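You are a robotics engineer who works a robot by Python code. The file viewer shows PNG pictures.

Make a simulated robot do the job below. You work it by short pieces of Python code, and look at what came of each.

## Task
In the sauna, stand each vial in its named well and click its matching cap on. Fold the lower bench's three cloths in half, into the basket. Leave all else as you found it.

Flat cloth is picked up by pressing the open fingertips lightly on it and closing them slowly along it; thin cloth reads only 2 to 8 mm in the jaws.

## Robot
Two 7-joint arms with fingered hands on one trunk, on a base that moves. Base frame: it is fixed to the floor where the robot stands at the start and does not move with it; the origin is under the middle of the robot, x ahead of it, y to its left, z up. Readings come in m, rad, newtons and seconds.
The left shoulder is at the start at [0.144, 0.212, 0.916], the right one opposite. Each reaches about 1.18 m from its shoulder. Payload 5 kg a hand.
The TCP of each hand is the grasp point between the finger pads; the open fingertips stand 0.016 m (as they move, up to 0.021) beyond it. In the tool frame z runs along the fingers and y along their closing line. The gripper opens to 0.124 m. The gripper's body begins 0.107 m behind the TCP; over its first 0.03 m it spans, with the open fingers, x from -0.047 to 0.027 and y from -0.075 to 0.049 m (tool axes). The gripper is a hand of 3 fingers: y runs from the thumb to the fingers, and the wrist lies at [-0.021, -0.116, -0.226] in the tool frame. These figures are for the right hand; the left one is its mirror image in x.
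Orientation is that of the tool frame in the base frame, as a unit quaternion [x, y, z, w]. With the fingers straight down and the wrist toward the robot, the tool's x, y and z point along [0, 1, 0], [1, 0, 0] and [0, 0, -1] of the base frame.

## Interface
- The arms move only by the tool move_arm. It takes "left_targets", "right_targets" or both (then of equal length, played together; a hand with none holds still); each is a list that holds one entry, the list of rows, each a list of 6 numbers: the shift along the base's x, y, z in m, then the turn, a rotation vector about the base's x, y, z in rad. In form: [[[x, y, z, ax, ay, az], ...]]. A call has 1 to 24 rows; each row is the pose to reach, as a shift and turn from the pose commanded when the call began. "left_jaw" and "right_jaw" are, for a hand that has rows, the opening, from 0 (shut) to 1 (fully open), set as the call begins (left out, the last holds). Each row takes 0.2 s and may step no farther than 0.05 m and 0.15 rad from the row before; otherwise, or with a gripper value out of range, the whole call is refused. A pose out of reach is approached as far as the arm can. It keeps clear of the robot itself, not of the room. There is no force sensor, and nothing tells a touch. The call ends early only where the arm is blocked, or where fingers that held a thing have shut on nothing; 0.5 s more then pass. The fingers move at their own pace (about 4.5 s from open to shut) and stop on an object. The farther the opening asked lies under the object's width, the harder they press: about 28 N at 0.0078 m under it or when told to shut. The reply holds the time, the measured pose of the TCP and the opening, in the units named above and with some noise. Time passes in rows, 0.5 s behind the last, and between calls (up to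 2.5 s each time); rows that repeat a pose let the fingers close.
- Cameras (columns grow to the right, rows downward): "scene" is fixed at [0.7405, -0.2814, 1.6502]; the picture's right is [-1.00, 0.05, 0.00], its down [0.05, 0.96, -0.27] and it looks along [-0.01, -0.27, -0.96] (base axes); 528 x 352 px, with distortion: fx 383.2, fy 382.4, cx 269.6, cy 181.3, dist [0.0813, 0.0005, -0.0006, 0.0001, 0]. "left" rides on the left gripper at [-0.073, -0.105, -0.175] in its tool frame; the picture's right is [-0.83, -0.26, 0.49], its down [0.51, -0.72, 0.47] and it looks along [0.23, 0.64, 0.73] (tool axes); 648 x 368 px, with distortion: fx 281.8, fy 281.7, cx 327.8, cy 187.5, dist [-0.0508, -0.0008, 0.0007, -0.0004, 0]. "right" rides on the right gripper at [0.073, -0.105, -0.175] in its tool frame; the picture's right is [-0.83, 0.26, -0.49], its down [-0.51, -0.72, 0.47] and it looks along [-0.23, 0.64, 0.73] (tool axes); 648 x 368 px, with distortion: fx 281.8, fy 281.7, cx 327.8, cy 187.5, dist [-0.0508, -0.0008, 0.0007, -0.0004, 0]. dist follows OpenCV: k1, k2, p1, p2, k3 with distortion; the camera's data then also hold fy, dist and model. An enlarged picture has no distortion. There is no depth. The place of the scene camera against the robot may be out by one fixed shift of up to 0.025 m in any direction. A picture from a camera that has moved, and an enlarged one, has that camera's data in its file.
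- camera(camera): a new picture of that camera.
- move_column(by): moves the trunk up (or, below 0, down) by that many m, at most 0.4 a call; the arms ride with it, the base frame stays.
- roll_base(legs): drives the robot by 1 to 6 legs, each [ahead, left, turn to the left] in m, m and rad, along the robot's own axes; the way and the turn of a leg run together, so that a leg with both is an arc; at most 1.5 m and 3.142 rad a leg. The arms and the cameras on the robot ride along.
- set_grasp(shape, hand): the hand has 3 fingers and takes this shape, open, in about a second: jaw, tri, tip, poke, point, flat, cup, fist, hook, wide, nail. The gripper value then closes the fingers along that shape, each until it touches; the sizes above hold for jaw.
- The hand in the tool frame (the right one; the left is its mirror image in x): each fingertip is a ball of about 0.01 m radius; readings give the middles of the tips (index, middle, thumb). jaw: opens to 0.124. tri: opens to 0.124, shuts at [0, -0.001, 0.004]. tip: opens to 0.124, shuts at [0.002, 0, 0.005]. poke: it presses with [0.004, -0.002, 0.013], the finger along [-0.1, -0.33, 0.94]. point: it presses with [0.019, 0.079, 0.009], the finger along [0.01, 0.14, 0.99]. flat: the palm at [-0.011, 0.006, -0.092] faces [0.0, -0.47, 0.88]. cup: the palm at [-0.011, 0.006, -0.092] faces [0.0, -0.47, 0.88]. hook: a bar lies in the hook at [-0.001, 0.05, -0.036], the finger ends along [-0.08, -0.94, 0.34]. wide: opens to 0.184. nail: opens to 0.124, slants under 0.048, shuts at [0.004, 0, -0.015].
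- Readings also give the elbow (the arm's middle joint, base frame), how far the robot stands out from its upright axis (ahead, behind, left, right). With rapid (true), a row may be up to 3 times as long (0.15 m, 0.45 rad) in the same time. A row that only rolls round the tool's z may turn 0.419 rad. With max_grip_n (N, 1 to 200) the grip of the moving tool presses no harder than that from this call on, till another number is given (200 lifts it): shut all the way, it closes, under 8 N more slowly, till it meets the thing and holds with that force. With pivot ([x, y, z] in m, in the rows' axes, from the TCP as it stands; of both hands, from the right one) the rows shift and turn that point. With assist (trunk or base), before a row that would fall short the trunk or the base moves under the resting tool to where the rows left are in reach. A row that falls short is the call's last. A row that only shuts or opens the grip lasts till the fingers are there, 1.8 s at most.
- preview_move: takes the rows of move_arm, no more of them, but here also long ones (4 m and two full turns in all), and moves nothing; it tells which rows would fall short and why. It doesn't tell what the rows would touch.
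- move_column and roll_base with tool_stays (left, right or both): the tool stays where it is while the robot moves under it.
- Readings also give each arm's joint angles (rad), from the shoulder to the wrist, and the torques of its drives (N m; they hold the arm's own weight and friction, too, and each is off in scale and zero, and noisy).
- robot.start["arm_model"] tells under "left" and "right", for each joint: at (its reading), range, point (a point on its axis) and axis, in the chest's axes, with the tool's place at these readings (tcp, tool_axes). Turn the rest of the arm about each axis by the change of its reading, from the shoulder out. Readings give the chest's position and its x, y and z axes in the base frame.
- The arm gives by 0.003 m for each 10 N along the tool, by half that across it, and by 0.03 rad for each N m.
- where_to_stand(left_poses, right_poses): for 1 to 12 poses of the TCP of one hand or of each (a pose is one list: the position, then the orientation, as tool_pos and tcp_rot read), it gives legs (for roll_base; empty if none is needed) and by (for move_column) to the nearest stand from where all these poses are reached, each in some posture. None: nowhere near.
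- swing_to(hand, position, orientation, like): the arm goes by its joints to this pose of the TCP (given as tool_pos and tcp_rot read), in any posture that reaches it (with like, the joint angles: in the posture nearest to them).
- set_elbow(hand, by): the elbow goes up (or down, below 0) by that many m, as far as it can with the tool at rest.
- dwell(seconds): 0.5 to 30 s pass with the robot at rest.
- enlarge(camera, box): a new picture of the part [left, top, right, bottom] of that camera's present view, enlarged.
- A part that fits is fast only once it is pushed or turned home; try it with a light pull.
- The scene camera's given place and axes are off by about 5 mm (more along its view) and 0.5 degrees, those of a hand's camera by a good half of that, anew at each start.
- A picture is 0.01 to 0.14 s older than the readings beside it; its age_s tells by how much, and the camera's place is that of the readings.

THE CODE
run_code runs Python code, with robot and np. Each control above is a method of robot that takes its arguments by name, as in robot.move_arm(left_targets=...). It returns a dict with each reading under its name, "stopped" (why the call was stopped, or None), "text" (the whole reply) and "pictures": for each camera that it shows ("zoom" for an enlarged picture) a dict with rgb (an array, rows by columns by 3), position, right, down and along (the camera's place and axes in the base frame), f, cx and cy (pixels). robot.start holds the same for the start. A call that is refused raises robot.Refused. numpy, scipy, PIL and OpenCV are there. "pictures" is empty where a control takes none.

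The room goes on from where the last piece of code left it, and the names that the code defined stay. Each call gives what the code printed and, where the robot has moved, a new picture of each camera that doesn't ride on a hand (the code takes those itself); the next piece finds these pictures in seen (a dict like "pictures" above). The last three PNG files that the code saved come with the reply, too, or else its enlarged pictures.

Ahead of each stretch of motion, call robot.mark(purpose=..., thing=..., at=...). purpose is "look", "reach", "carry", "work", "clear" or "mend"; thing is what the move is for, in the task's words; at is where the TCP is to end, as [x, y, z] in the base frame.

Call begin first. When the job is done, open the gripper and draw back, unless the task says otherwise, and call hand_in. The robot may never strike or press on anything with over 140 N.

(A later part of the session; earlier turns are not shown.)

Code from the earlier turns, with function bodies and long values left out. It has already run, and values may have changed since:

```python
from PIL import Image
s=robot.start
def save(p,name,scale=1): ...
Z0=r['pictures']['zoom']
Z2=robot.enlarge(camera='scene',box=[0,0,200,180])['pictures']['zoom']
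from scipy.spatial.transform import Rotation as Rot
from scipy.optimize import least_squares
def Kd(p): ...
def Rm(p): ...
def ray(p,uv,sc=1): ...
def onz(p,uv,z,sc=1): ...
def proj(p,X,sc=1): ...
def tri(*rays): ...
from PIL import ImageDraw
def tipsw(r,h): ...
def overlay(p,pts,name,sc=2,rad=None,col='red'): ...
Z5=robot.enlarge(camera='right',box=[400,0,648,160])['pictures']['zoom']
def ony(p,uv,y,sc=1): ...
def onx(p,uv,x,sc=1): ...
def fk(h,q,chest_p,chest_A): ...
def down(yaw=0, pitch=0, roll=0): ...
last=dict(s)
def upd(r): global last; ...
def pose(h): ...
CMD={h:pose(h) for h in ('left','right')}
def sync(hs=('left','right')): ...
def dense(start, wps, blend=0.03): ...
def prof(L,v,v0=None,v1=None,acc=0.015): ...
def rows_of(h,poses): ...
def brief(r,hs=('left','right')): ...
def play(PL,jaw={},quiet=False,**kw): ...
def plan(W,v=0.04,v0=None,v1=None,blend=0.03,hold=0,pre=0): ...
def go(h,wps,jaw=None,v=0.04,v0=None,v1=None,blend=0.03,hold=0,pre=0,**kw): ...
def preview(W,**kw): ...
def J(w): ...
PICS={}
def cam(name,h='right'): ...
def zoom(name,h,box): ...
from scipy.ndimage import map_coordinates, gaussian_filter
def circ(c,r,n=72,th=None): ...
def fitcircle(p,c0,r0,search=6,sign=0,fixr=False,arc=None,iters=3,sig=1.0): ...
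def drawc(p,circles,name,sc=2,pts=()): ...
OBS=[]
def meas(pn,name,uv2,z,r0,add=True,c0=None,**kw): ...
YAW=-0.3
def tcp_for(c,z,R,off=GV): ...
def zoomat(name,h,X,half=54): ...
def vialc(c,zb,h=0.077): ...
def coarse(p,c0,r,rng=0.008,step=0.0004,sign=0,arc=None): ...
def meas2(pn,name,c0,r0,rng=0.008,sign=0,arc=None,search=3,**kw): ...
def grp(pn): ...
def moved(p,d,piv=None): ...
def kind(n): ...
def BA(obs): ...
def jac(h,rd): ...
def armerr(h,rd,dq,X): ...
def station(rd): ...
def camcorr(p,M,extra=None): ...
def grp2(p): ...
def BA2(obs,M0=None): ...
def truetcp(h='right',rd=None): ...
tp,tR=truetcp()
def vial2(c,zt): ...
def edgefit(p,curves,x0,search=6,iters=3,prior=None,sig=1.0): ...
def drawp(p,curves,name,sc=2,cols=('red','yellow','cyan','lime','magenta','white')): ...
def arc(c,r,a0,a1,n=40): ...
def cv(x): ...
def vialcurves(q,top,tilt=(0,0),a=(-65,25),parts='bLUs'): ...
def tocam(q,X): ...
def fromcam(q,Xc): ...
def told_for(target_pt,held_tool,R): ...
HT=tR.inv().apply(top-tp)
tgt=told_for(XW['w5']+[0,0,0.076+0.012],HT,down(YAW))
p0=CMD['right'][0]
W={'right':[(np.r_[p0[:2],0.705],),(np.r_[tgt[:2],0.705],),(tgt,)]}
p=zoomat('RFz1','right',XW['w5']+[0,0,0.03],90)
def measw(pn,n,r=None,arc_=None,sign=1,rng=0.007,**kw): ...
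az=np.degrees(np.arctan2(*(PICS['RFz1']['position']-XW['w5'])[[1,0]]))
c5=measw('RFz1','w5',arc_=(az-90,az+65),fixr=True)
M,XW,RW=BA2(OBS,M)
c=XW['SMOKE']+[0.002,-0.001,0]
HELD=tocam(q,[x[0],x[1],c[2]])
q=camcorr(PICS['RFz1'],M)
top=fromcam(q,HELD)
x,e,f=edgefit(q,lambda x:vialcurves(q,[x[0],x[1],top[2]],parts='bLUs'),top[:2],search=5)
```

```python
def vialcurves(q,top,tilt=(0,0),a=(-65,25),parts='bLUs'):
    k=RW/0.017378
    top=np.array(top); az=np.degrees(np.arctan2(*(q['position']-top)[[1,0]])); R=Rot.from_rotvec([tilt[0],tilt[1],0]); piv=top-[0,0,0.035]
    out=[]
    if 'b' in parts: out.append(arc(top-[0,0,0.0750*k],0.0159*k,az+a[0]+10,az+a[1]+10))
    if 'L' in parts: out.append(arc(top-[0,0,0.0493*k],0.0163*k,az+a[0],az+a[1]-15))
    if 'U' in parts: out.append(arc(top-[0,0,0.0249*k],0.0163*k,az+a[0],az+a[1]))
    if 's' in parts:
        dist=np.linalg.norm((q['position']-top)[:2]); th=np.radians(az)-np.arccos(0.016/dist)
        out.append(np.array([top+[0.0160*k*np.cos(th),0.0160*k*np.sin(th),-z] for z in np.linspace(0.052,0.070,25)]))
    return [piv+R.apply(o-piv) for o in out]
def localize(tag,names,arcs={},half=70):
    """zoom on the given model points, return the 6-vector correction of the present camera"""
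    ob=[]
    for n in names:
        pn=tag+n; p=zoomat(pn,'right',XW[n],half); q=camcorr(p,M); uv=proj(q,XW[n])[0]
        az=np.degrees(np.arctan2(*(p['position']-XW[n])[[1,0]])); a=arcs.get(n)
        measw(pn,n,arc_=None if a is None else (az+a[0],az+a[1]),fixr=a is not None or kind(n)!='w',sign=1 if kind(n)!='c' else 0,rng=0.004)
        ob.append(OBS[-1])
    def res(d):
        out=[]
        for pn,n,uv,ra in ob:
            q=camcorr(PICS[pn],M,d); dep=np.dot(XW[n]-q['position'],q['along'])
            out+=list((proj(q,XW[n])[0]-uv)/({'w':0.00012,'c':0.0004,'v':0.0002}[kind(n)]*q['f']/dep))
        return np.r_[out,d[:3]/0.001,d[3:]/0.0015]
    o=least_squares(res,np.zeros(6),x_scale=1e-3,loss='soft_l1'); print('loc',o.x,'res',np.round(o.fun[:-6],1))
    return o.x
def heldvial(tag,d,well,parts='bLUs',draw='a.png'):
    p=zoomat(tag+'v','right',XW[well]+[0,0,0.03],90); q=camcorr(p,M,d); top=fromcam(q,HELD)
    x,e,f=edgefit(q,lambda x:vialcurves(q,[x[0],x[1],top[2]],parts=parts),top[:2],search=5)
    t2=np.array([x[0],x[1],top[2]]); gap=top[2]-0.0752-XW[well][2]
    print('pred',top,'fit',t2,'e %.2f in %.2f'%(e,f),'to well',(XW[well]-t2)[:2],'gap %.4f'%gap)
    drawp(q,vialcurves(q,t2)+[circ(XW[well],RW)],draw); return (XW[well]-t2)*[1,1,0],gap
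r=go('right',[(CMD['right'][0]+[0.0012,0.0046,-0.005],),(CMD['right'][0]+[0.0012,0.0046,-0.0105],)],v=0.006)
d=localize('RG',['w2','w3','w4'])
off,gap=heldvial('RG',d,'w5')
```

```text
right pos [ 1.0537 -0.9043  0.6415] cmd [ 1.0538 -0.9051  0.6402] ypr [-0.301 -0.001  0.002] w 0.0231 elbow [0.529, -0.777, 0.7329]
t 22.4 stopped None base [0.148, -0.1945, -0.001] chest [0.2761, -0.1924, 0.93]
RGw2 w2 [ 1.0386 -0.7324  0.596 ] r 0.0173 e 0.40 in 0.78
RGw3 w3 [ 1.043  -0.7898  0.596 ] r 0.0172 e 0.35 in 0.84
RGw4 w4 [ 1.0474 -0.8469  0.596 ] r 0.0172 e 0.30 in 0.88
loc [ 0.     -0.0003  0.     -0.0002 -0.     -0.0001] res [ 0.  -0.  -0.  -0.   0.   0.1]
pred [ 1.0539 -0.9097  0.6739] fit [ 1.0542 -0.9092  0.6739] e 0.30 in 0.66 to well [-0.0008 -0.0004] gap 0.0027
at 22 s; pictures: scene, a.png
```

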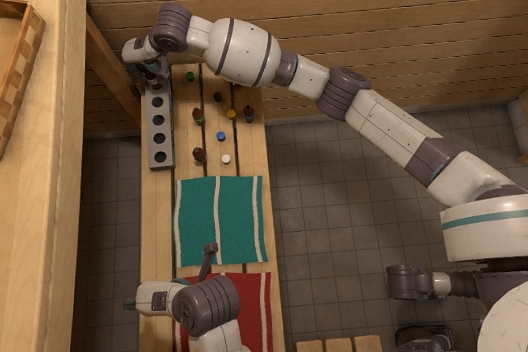

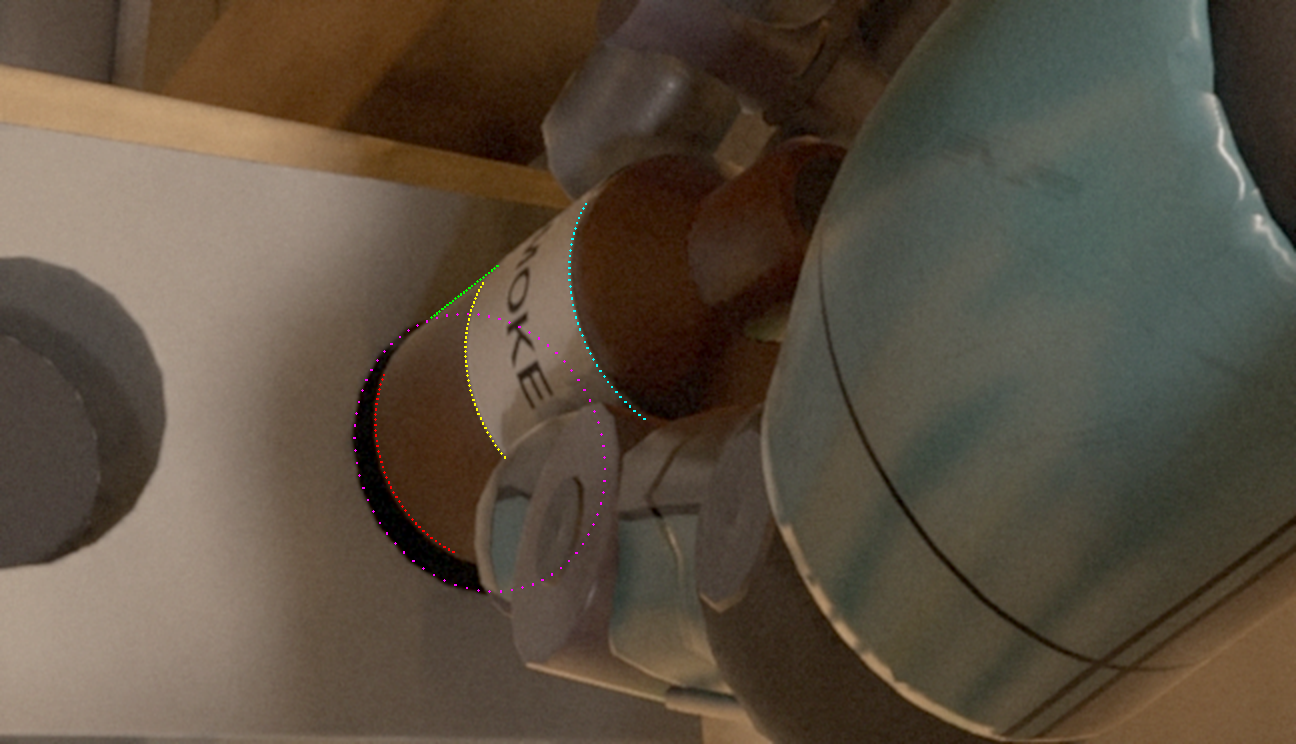

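```python
q=camcorr(PICS['RGw4'],M,d); w=XW['w4']; az=np.degrees(np.arctan2(*(q['position']-w)[[1,0]]))
cvf=lambda x:[arc(w-[0,0,x[0]],RW,az+120,az+240)]
x,e,f=edgefit(q,cvf,[0.026],search=25,iters=4); print('depth',x,e,f); drawp(q,cvf(x)+[circ(w,RW)],'b.png'); DEPTH=x[0]
if 0.02<DEPTH<0.032:
    p0=CMD['right'][0]+off
    r=go('right',[(p0-[0,0,0.002],),(p0-[0,0,gap+DEPTH-0.0005],)],v=0.007,v0=0.003,v1=0.003,blend=0.002)
    print(last['right_joint torques'],last['right_fingertips'])
    d=localize('RH',['w2','w3','w4'])
    off2,gap2=heldvial('RH',d,'w5',parts='U')
```

```text
depth [0.0244] 0.5490598102098866 0.825
right pos [ 1.0522 -0.9052  0.6163] cmd [ 1.0529 -0.9055  0.6135] ypr [-0.301 -0.004  0.002] w 0.0229 elbow [0.5238, -0.776, 0.7229]
t 23.6 stopped None base [0.148, -0.1945, -0.001] chest [0.2754, -0.1919, 0.93]
[30.16, 27.26, 11.83, 10.66, -0.23, 1.16, 0.32] [[0.0095, 0.0212, 0.0052], [-0.0153, 0.0197, 0.0049], [0.0008, -0.0227, 0.0029]]
RHw2 w2 [ 1.0387 -0.7328  0.596 ] r 0.0173 e 0.41 in 0.74
RHw3 w3 [ 1.0431 -0.7901  0.596 ] r 0.0172 e 0.40 in 0.80
RHw4 w4 [ 1.0474 -0.847   0.596 ] r 0.0171 e 0.31 in 0.79
loc [-0.     -0.0003  0.0001 -0.0001 -0.     -0.0001] res [-0.   0.   0.1 -0.1 -0.   0.1]
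pred [ 1.0525 -0.9108  0.6493] fit [ 1.053  -0.9102  0.6493] e 0.11 in 0.88 to well [0.0004 0.0007] gap -0.0219
at 24 s; pictures: scene, b.png, a.png
```

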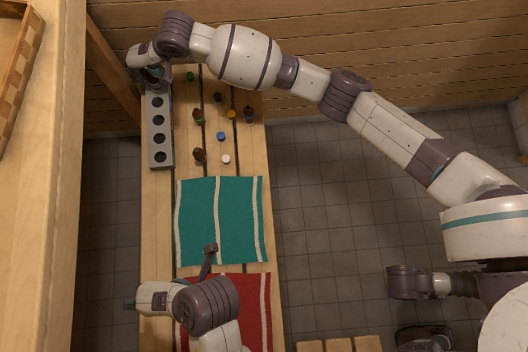

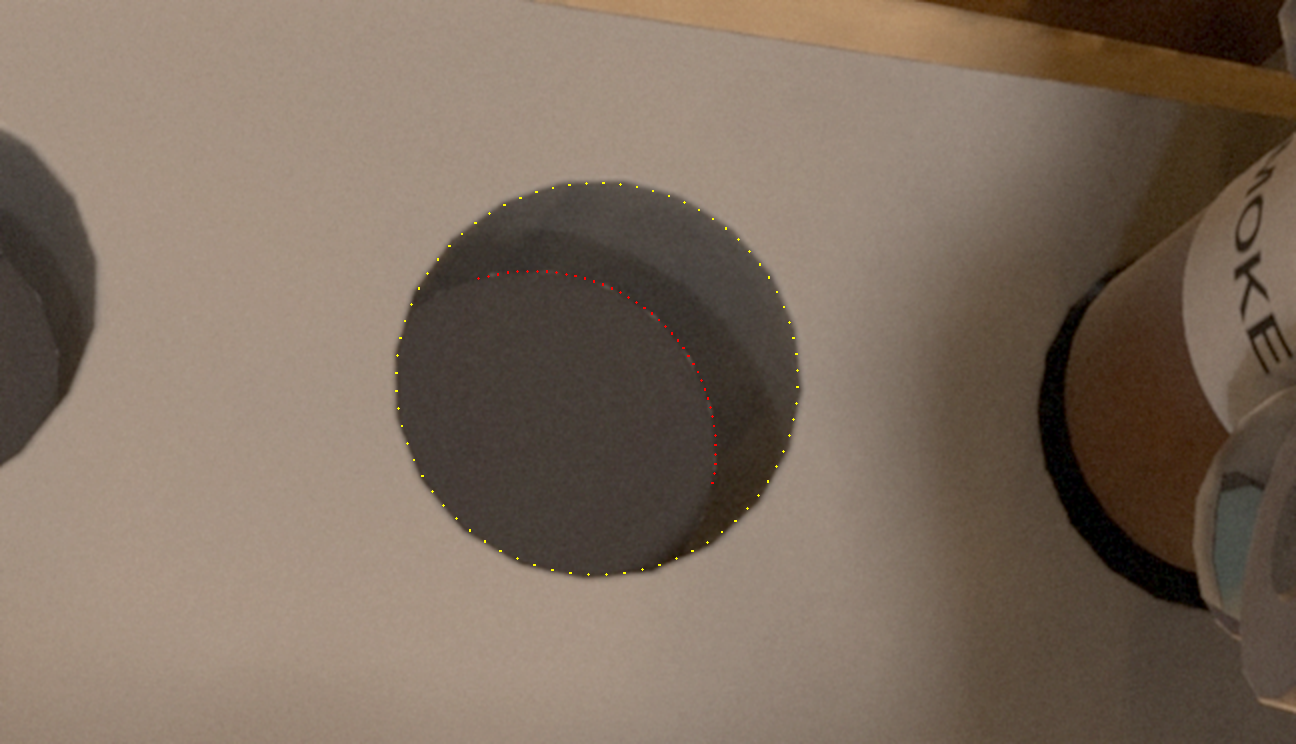

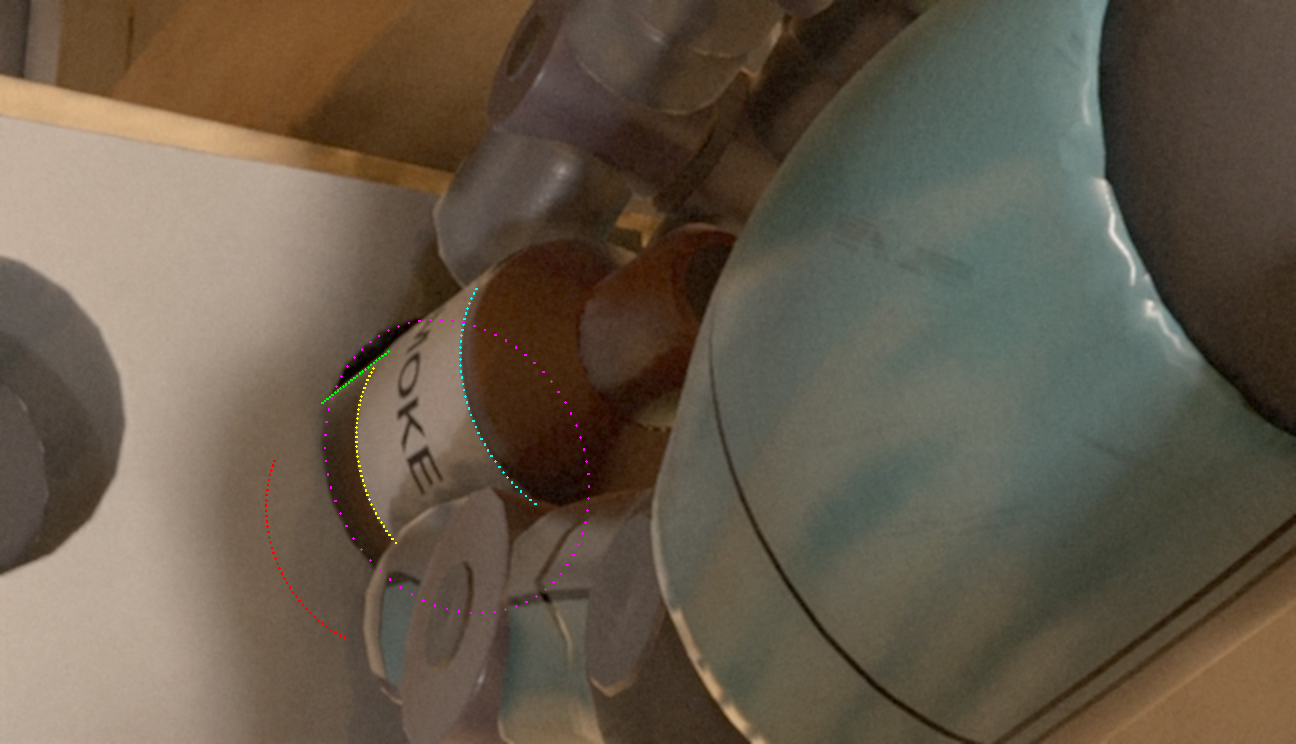

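```python
def ik(h,rd,p,R,q0=None):
    q=np.array(rd[h+'_joint angles'] if q0 is None else q0,float); rd=dict(rd)
    for it in range(60):
        t,A,_=fk(h,q,np.array(rd['chest position']),rd['chest axes']); rd[h+'_joint angles']=q
        e=np.r_[p-t,0.3*(R*Rot.from_matrix(A).inv()).as_rotvec()]
        Jm=np.array([np.r_[np.cross(a,t-pt),0.3*a] for pt,a in jac(h,rd)]).T
        n=np.linalg.norm(e)
        if n<1e-5: break
        q=q+Jm.T@np.linalg.solve(Jm@Jm.T+1e-4*np.eye(6),e*min(1,0.04/n))
    rd[h+'_joint angles']=q; rd[h+'_tool_pos']=p; rd[h+'_tcp_rot']=R.as_quat(); return rd
def told(target_pt,held_tool,R):
    """told TCP so that the tool point held_tool truly lands at target_pt"""
    p=np.array(target_pt)-R.apply(held_tool)
    for i in range(2):
        rd=ik('right',last,p,R); tp,tR=truetcp('right',rd); p=p+(np.array(target_pt)-tp-tR.apply(held_tool))
    return p
GRASP=np.array([-0.0025,0.002,-0.0276])
tp,tR=truetcp('right',PICS['REz1']['rd']); print('first grasp, in tool',tR.inv().apply(fromcam(camcorr(PICS['REz1'],M),HELD)-tp))
def to_vial(n,yaw=YAW,release=True):
    g=told(XW[n],GRASP,down(yaw))-[0,0,0.001]; p0=CMD['right'][0]
    robot.mark(purpose='clear',thing='vial in its well',at=[p0[0],p0[1],0.70])
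    go('right',[(p0+[0,0,0.0005],)],jaw=J(0.05),hold=2,quiet=True)
    robot.mark(purpose='reach',thing=n+' vial',at=list(g))
    return go('right',[(np.r_[p0[:2],0.70],),(np.r_[g[:2],0.70],down(yaw)),(g,)],blend=0.03)
r=to_vial('MINT')
p=zoomat('RIv','right',XW['MINT']-[0,0,0.03],90); q=camcorr(p,M)
x,e,f=edgefit(q,lambda x:vialcurves(q,[x[0],x[1],XW['MINT'][2]],parts='LUs'),XW['MINT'][:2],search=8); print(x,e,f,XW['MINT'])
drawp(q,vialcurves(q,np.r_[x,XW['MINT'][2]]),'a.png')
tp,tR=truetcp(); print('in tool',tR.inv().apply(np.r_[x,XW['MINT'][2]]-tp))
save(zoomat('tmp','scene',XW['w4'],44),'b.png',2)
```

```text
first grasp, in tool [-0.0023  0.0018 -0.0297]
right pos [ 0.775  -0.8001  0.6088] cmd [ 0.7756 -0.8009  0.6083] ypr [-0.301 -0.002 -0.001] w 0.0486 elbow [0.2609, -0.793, 0.6371]
t 29.0 stopped None base [0.148, -0.1945, -0.001] chest [0.2758, -0.1921, 0.931]
[ 0.7783 -0.8011] 0.4687637050901858 0.9904761904761905 [ 0.7789 -0.8022  0.6401]
in tool [-0.0014  0.0021 -0.0279]
at 29 s; pictures: scene, a.png, b.png
```

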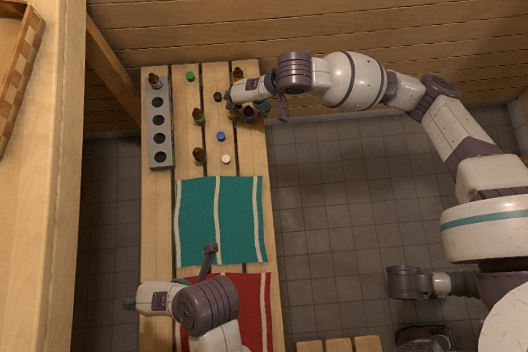

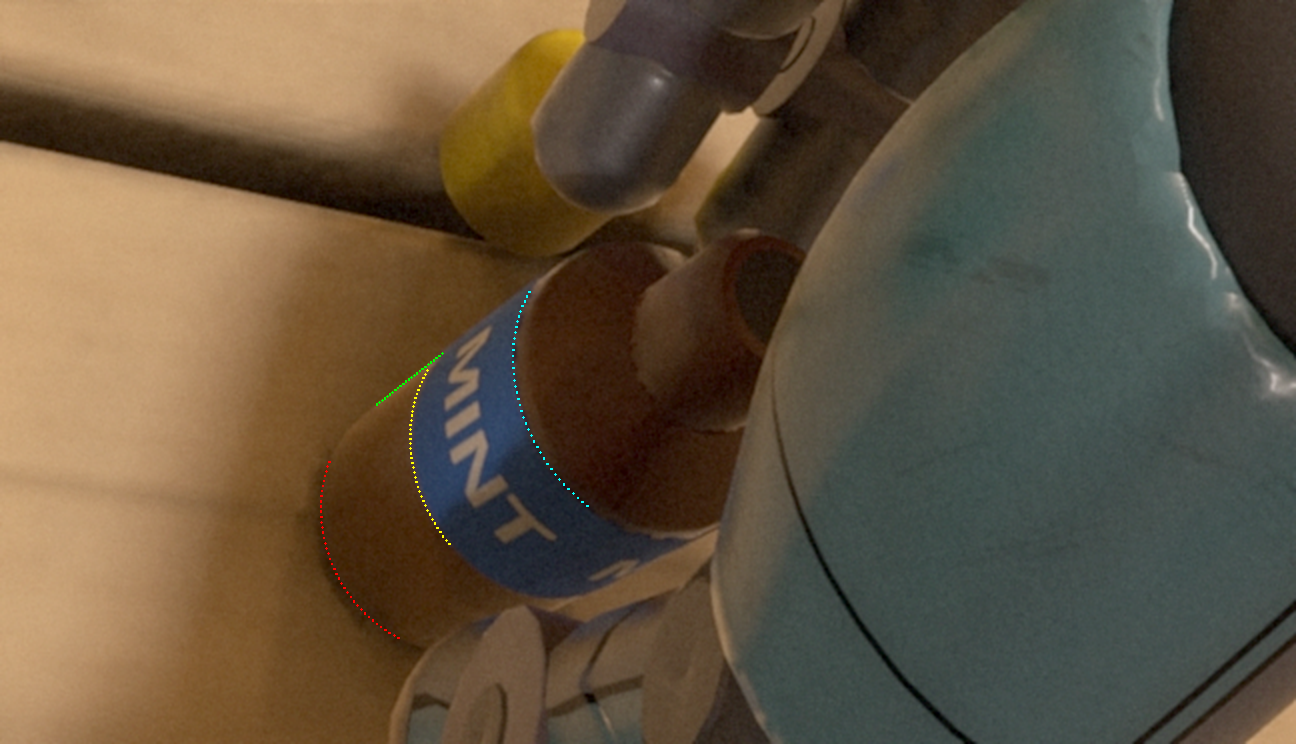

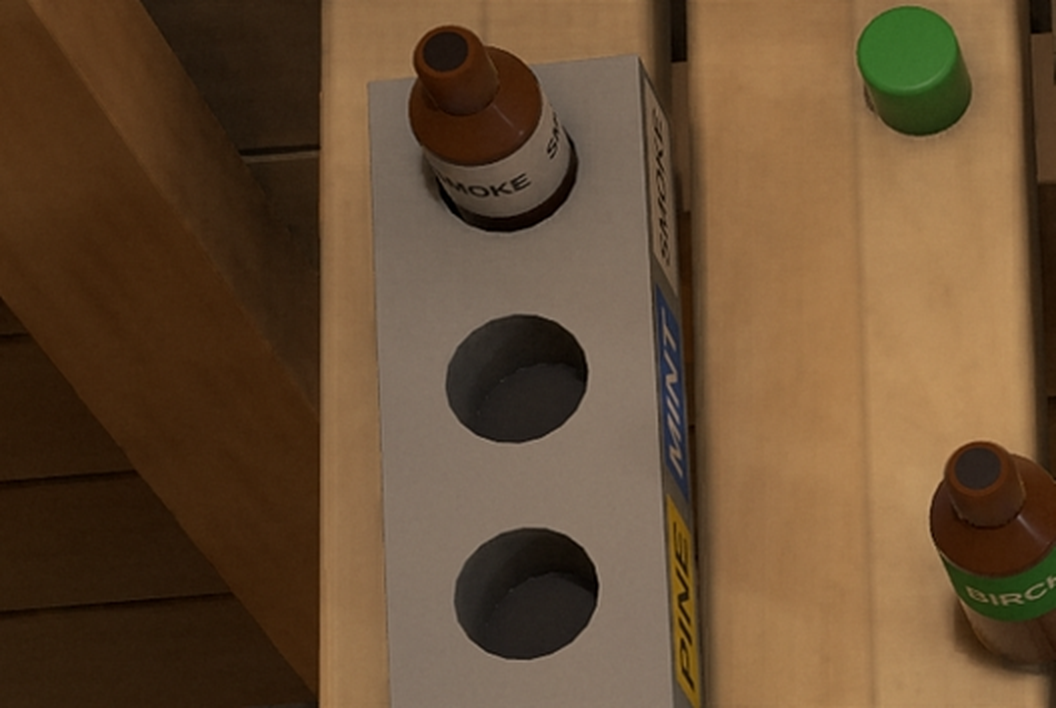

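```python
def grip_vial(n,tag):
    global HELD,HT
    r=go('right',[(CMD['right'][0],)],jaw=0,hold=0,max_grip_n=15)
    print(last['right_fingertips'])
    p=zoomat(tag+'g','right',XW[n]-[0,0,0.03],90); q=camcorr(p,M); z=XW[n][2]; tp,tR=truetcp()
    c=tp+tR.apply([-0.0023,0.002,-0.028])
    x,e,f=edgefit(q,lambda x:vialcurves(q,[x[0],x[1],z],parts='LUs'),c[:2],search=10,iters=4); top=np.r_[x,z]
    HELD=tocam(q,top); HT=tR.inv().apply(top-tp); print('held',HT,'e %.2f in %.2f'%(e,f)); drawp(q,vialcurves(q,top),'b.png')
    return e,f
def carry_vial(n,well,yaw=YAW,zc=0.705):
    tgt=told(XW[well]+[0,0,0.0752+0.004],HT,down(yaw))+[0,-0.0007,-0.001]; p0=CMD['right'][0]
    robot.mark(purpose='carry',thing=n+' vial',at=list(tgt-[0,0,0.028]))
    return go('right',[(np.r_[p0[:2],zc],),(np.r_[tgt[:2],zc],down(yaw)),(tgt,)],blend=0.035)
e,f=grip_vial('MINT','RJ')
if last['right_width']<0.03 and f>0.5:
    carry_vial('MINT','w4')
    d=localize('RK',['w1','w2','w3'])
    off,gap=heldvial('RK',d,'w4')
```

```text
right pos [ 0.7747 -0.8003  0.6087] cmd [ 0.7756 -0.8009  0.6083] ypr [-0.301 -0.002 -0.001] w 0.0233 elbow [0.2609, -0.793, 0.6371]
t 30.7 stopped None base [0.148, -0.1945, -0.001] chest [0.2757, -0.1921, 0.931]
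[[0.0077, 0.0213, 0.0053], [-0.0157, 0.0182, 0.0048], [-0.0004, -0.0234, 0.0027]]
held [-0.0012  0.0011 -0.028 ] e 0.23 in 0.86
right pos [ 1.0483 -0.8478  0.6437] cmd [ 1.0483 -0.8486  0.6432] ypr [-0.294 -0.003  0.   ] w 0.0218 elbow [0.5169, -0.7779, 0.7209]
t 34.0 stopped None base [0.148, -0.1945, -0.001] chest [0.2757, -0.1922, 0.9311]
RKw1 w1 [ 1.0341 -0.6753  0.596 ] r 0.0173 e 0.40 in 0.83
RKw2 w2 [ 1.0385 -0.7327  0.596 ] r 0.0172 e 0.39 in 0.83
RKw3 w3 [ 1.0429 -0.7898  0.596 ] r 0.0172 e 0.30 in 0.93
loc [-0.0001 -0.0001  0.0001 -0.0002  0.      0.0003] res [-0.   0.2 -0.  -0.1  0.1 -0.1]
pred [ 1.0485 -0.8516  0.6748] fit [ 1.0482 -0.8513  0.6748] e 0.30 in 0.95 to well [ 0.0006 -0.0004] gap 0.0036
at 34 s; pictures: scene, b.png, a.png
```

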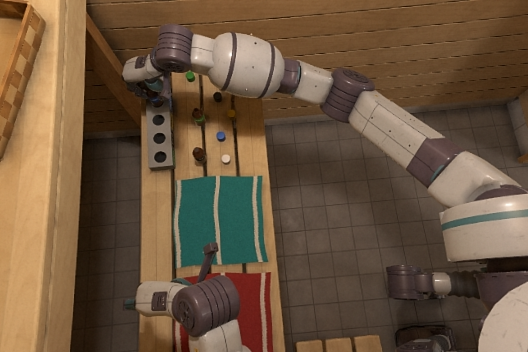

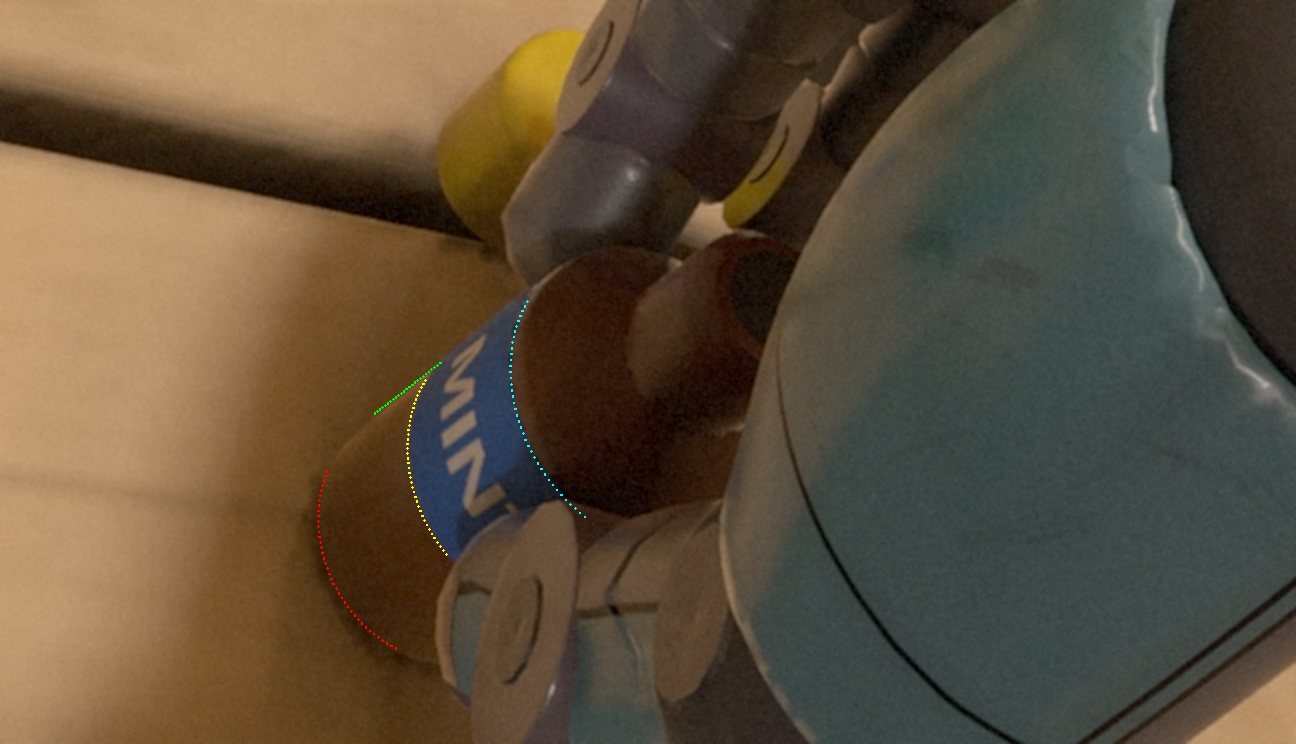

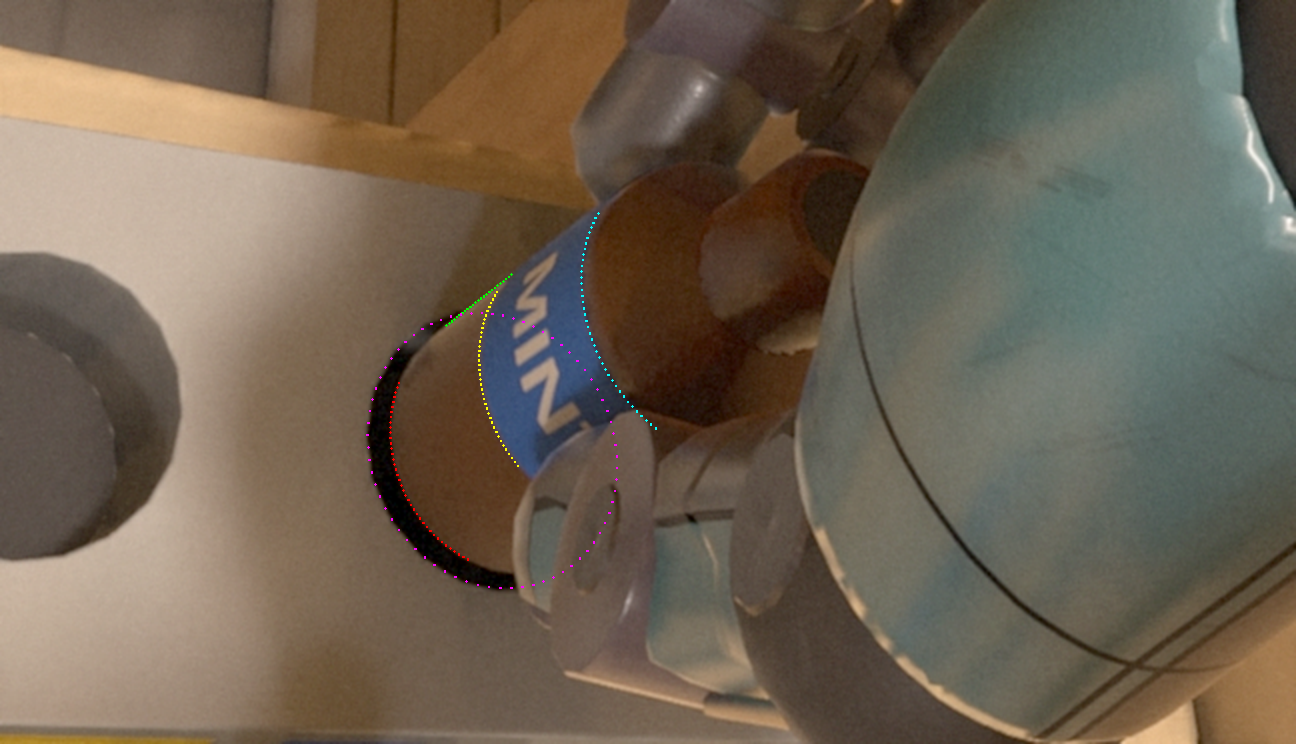

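```python
def insert(off,gap):
    p0=CMD['right'][0]+off*0.7
    r=go('right',[(p0-[0,0,0.002],),(p0-[0,0,gap+0.0235],)],v=0.008,v0=0.003,v1=0.003,blend=0.002)
    return np.array(last['right_tool_pos'])[2]-CMD['right'][0][2]
def look_vial(n,tag):
    p=zoomat(tag+'v','right',XW[n]-[0,0,0.03],90); q=camcorr(p,M); z=XW[n][2]
    x,e,f=edgefit(q,lambda x:vialcurves(q,[x[0],x[1],z],parts='LUs'),XW[n][:2],search=10,iters=4)
    drawp(q,vialcurves(q,np.r_[x,z]),'c.png')
    tp,tR=truetcp(); v=tR.inv().apply(np.r_[x,z]-tp); print('in tool',v,'e %.2f in %.2f'%(e,f)); return v,f
dz=insert(off,gap); print(dz)
o2,g2=heldvial('RL',d,'w4',parts='U')
if dz<0.004 and np.linalg.norm(o2)<0.003:
    to_vial('PINE'); print(last['stands out']); v,f=look_vial('PINE','RM')
```

```text
right pos [ 1.0482 -0.8482  0.6185] cmd [ 1.0488 -0.8488  0.6161] ypr [-0.294 -0.003  0.   ] w 0.0218 elbow [0.5119, -0.7759, 0.7111]
t 35.2 stopped None base [0.148, -0.1945, -0.001] chest [0.2757, -0.1921, 0.9311]
0.0024096808422632288
pred [ 1.0484 -0.8521  0.6496] fit [ 1.0479 -0.852   0.6496] e 0.35 in 0.82 to well [0.0009 0.0004] gap -0.0216
right pos [ 0.8023 -0.9238  0.6083] cmd [ 0.8027 -0.9245  0.6077] ypr [-0.298 -0.002  0.003] w 0.0504 elbow [0.294, -0.805, 0.6539]
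t 40.0 stopped None base [0.148, -0.1945, -0.001] chest [0.2754, -0.1921, 0.9313]
[0.91, 0.3, 0.41, 0.79]
in tool [-0.0012  0.0022 -0.0277] e 0.31 in 0.79
at 40 s; pictures: scene, a.png, c.png
```

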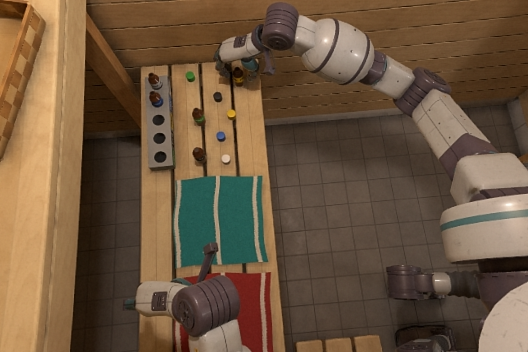

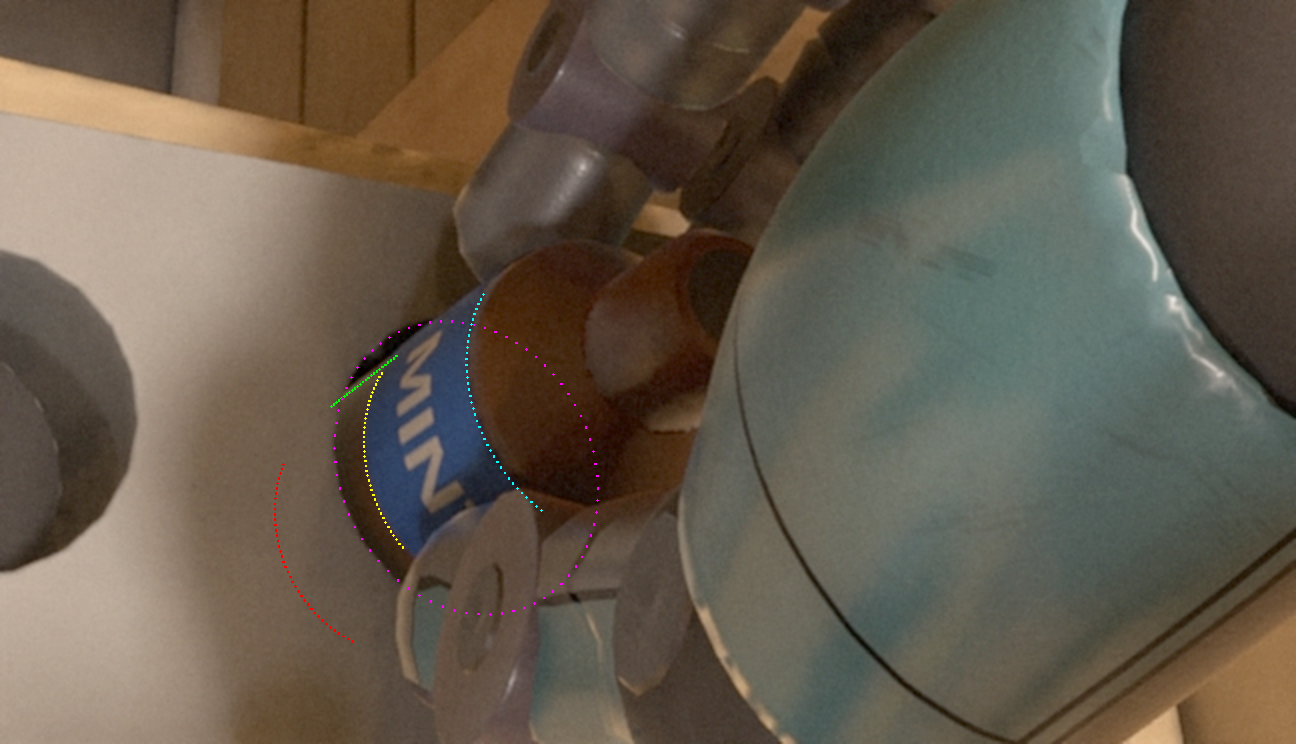

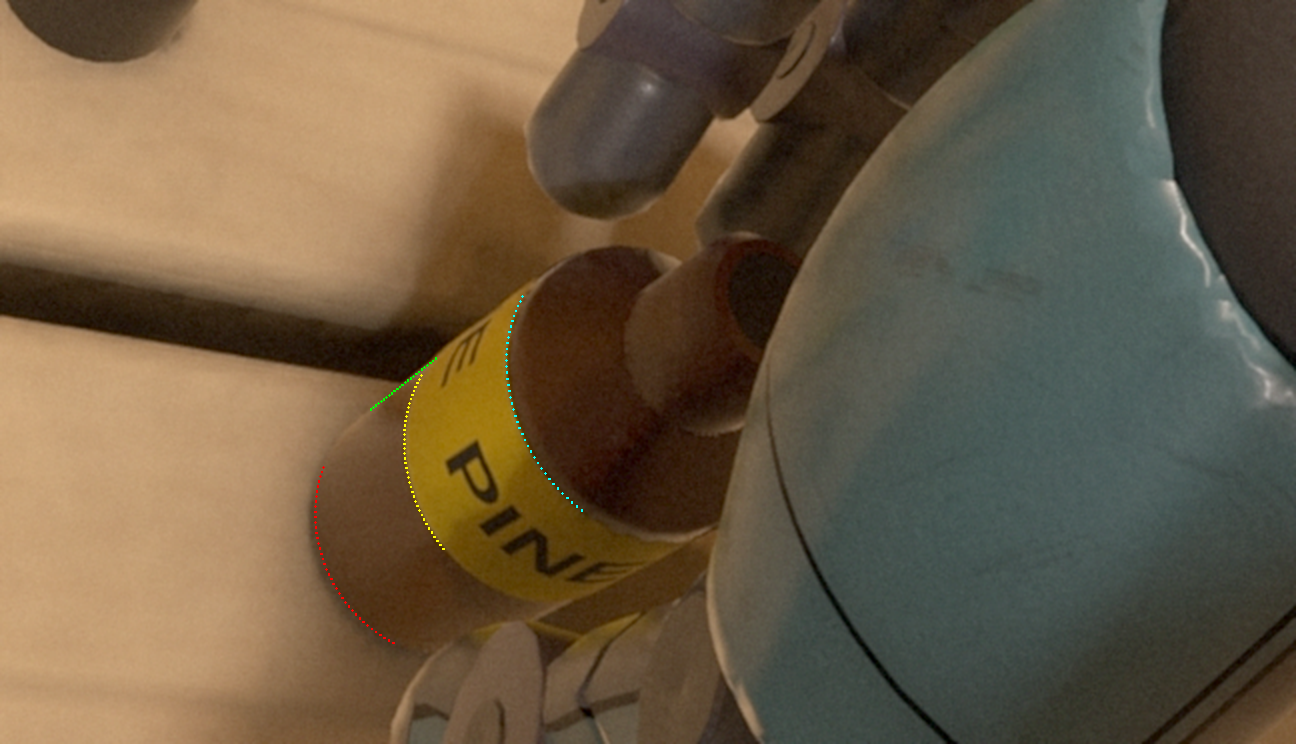

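```python
e,f=grip_vial('PINE','RN')
if last['right_width']<0.03 and f>0.5:
    carry_vial('PINE','w3')
    d=localize('RO',['w1','w2'])
    off,gap=heldvial('RO',d,'w3')
```

```text
right pos [ 0.8022 -0.9238  0.6087] cmd [ 0.8027 -0.9245  0.6077] ypr [-0.298 -0.001  0.002] w 0.022 elbow [0.294, -0.805, 0.6539]
t 42.0 stopped None base [0.148, -0.1945, -0.001] chest [0.2754, -0.1921, 0.9313]
[[0.0084, 0.0201, 0.0058], [-0.0163, 0.0182, 0.0054], [-0.0005, -0.0244, 0.0033]]
held [-0.0021 -0.0002 -0.0273] e 0.63 in 0.72
right pos [ 1.0444 -0.7901  0.6449] cmd [ 1.0453 -0.7905  0.6441] ypr [-0.294 -0.003  0.   ] w 0.022 elbow [0.5178, -0.7672, 0.7009]
t 45.3 stopped None base [0.148, -0.1945, -0.001] chest [0.2759, -0.1923, 0.9306]
ROw1 w1 [ 1.0343 -0.6754  0.596 ] r 0.0172 e 0.37 in 0.86
ROw2 w2 [ 1.0387 -0.7325  0.596 ] r 0.0172 e 0.31 in 0.86
loc [-0.0004  0.0001  0.      0.      0.0002  0.0002] res [-0.1  0.2  0.1 -0.1]
pred [ 1.0435 -0.7938  0.6752] fit [ 1.0437 -0.7934  0.6752] e 0.40 in 0.86 to well [ 0.0008 -0.0005] gap 0.0040
at 45 s; pictures: scene, b.png, a.png
```

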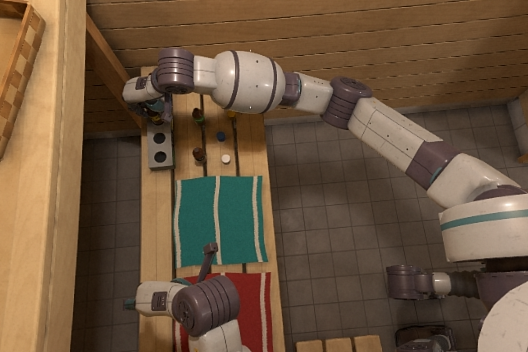

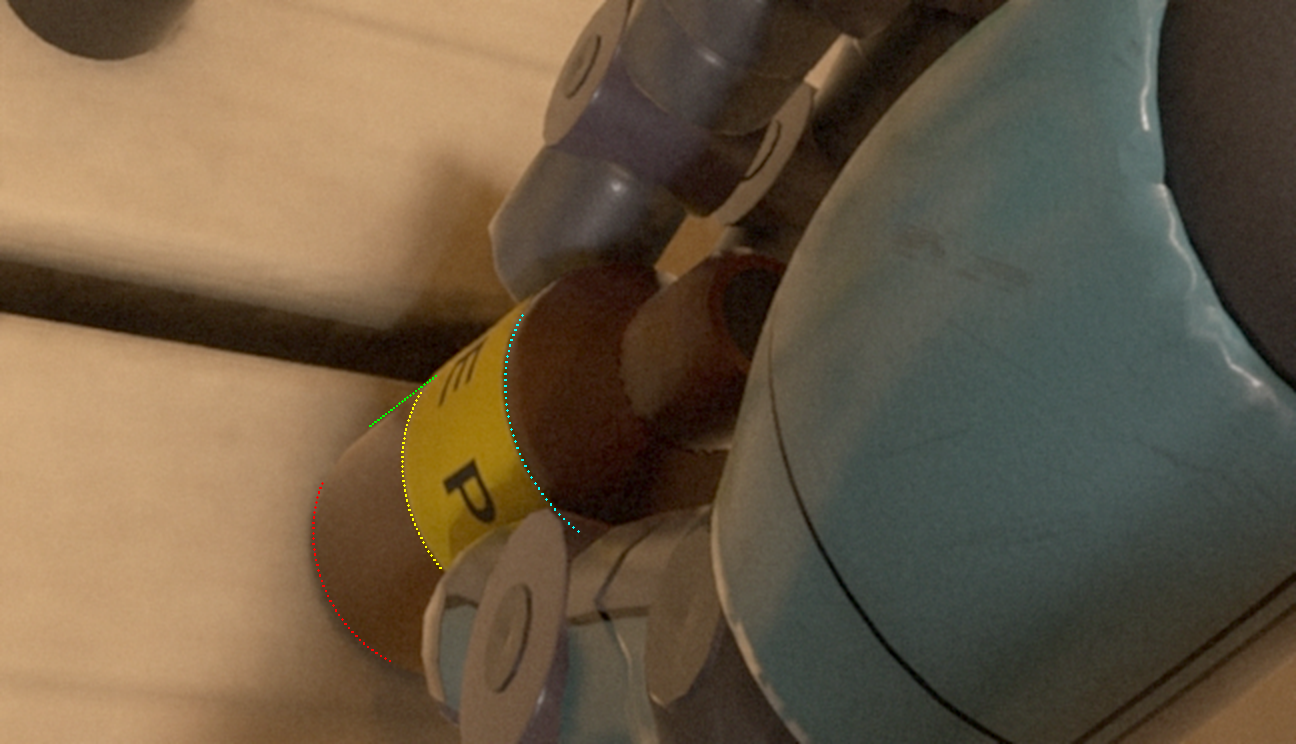

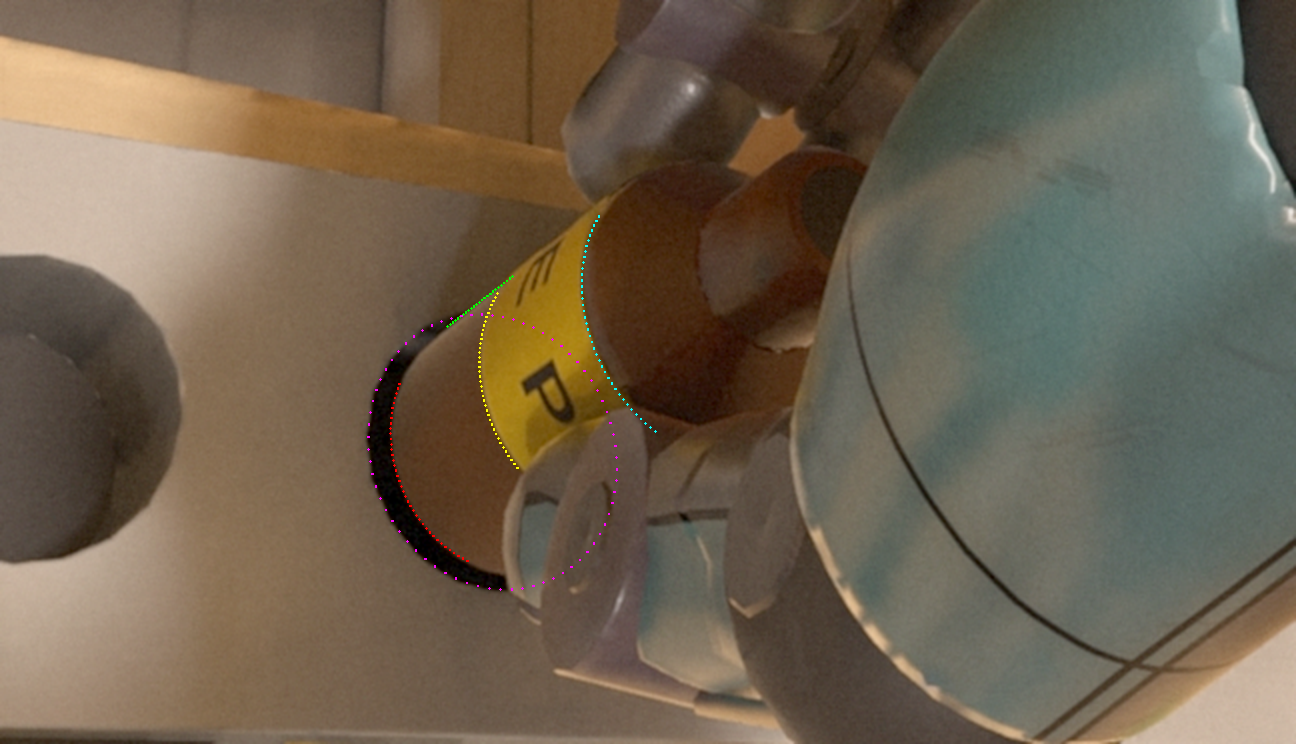

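```python
dz=insert(off,gap); print(dz)
o2,g2=heldvial('RP',d,'w3',parts='U')
if dz<0.004 and np.linalg.norm(o2)<0.003:
    to_vial('TAR'); v,f=look_vial('TAR','RQ')
    if np.linalg.norm((v-GRASP)[:2])<0.003:
        e,f=grip_vial('TAR','RR')
        if last['right_width']<0.03 and np.linalg.norm((HT-GRASP)[:2])<0.004:
            carry_vial('TAR','w2',zc=0.675)
            d=localize('RS',['w1'])
            off,gap=heldvial('RS',d,'w2')
```

```text
right pos [ 1.0453 -0.7902  0.619 ] cmd [ 1.0459 -0.7909  0.6166] ypr [-0.294 -0.003  0.   ] w 0.0222 elbow [0.5119, -0.764, 0.6911]
t 46.5 stopped None base [0.148, -0.1945, -0.001] chest [0.2755, -0.1921, 0.9306]
0.0023924080262851533
pred [ 1.0441 -0.794   0.6492] fit [ 1.0446 -0.7936  0.6492] e 0.20 in 0.70 to well [-0.0001 -0.0003] gap -0.0220
right pos [ 0.9219 -0.6753  0.6097] cmd [ 0.9227 -0.6759  0.609 ] ypr [-0.301  0.002  0.001] w 0.051 elbow [0.418, -0.7899, 0.6621]
t 50.9 stopped None base [0.148, -0.1945, -0.001] chest [0.276, -0.1922, 0.9301]
in tool [-0.0027  0.0038 -0.0279] e 0.32 in 0.85
right pos [ 0.9218 -0.6753  0.6098] cmd [ 0.9227 -0.6759  0.609 ] ypr [-0.301  0.002  0.001] w 0.0246 elbow [0.418, -0.7899, 0.6621]
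t 53.0 stopped None base [0.148, -0.1945, -0.001] chest [0.2759, -0.1922, 0.9301]
[[0.0094, 0.0198, 0.0047], [-0.0166, 0.0179, 0.0052], [0.0, -0.0243, 0.0037]]
held [-0.0022  0.0014 -0.0278] e 0.44 in 0.59
right pos [ 1.0381 -0.7317  0.6444] cmd [ 1.0392 -0.7325  0.6439] ypr [-0.297  0.003  0.002] w 0.0216 elbow [0.5199, -0.757, 0.6869]
t 55.0 stopped None base [0.148, -0.1945, -0.001] chest [0.2759, -0.1922, 0.9299]
RSw1 w1 [ 1.0343 -0.6752  0.596 ] r 0.0172 e 0.30 in 0.93
loc [-0.0005  0.0003 -0.0002  0.0001  0.0003 -0.    ] res [-0.  0.]
pred [ 1.0388 -0.7358  0.6744] fit [ 1.0389 -0.7353  0.6744] e 0.71 in 0.57 to well [ 0.0012 -0.0007] gap 0.0032
at 55 s; pictures: scene, c.png, b.png, a.png
```

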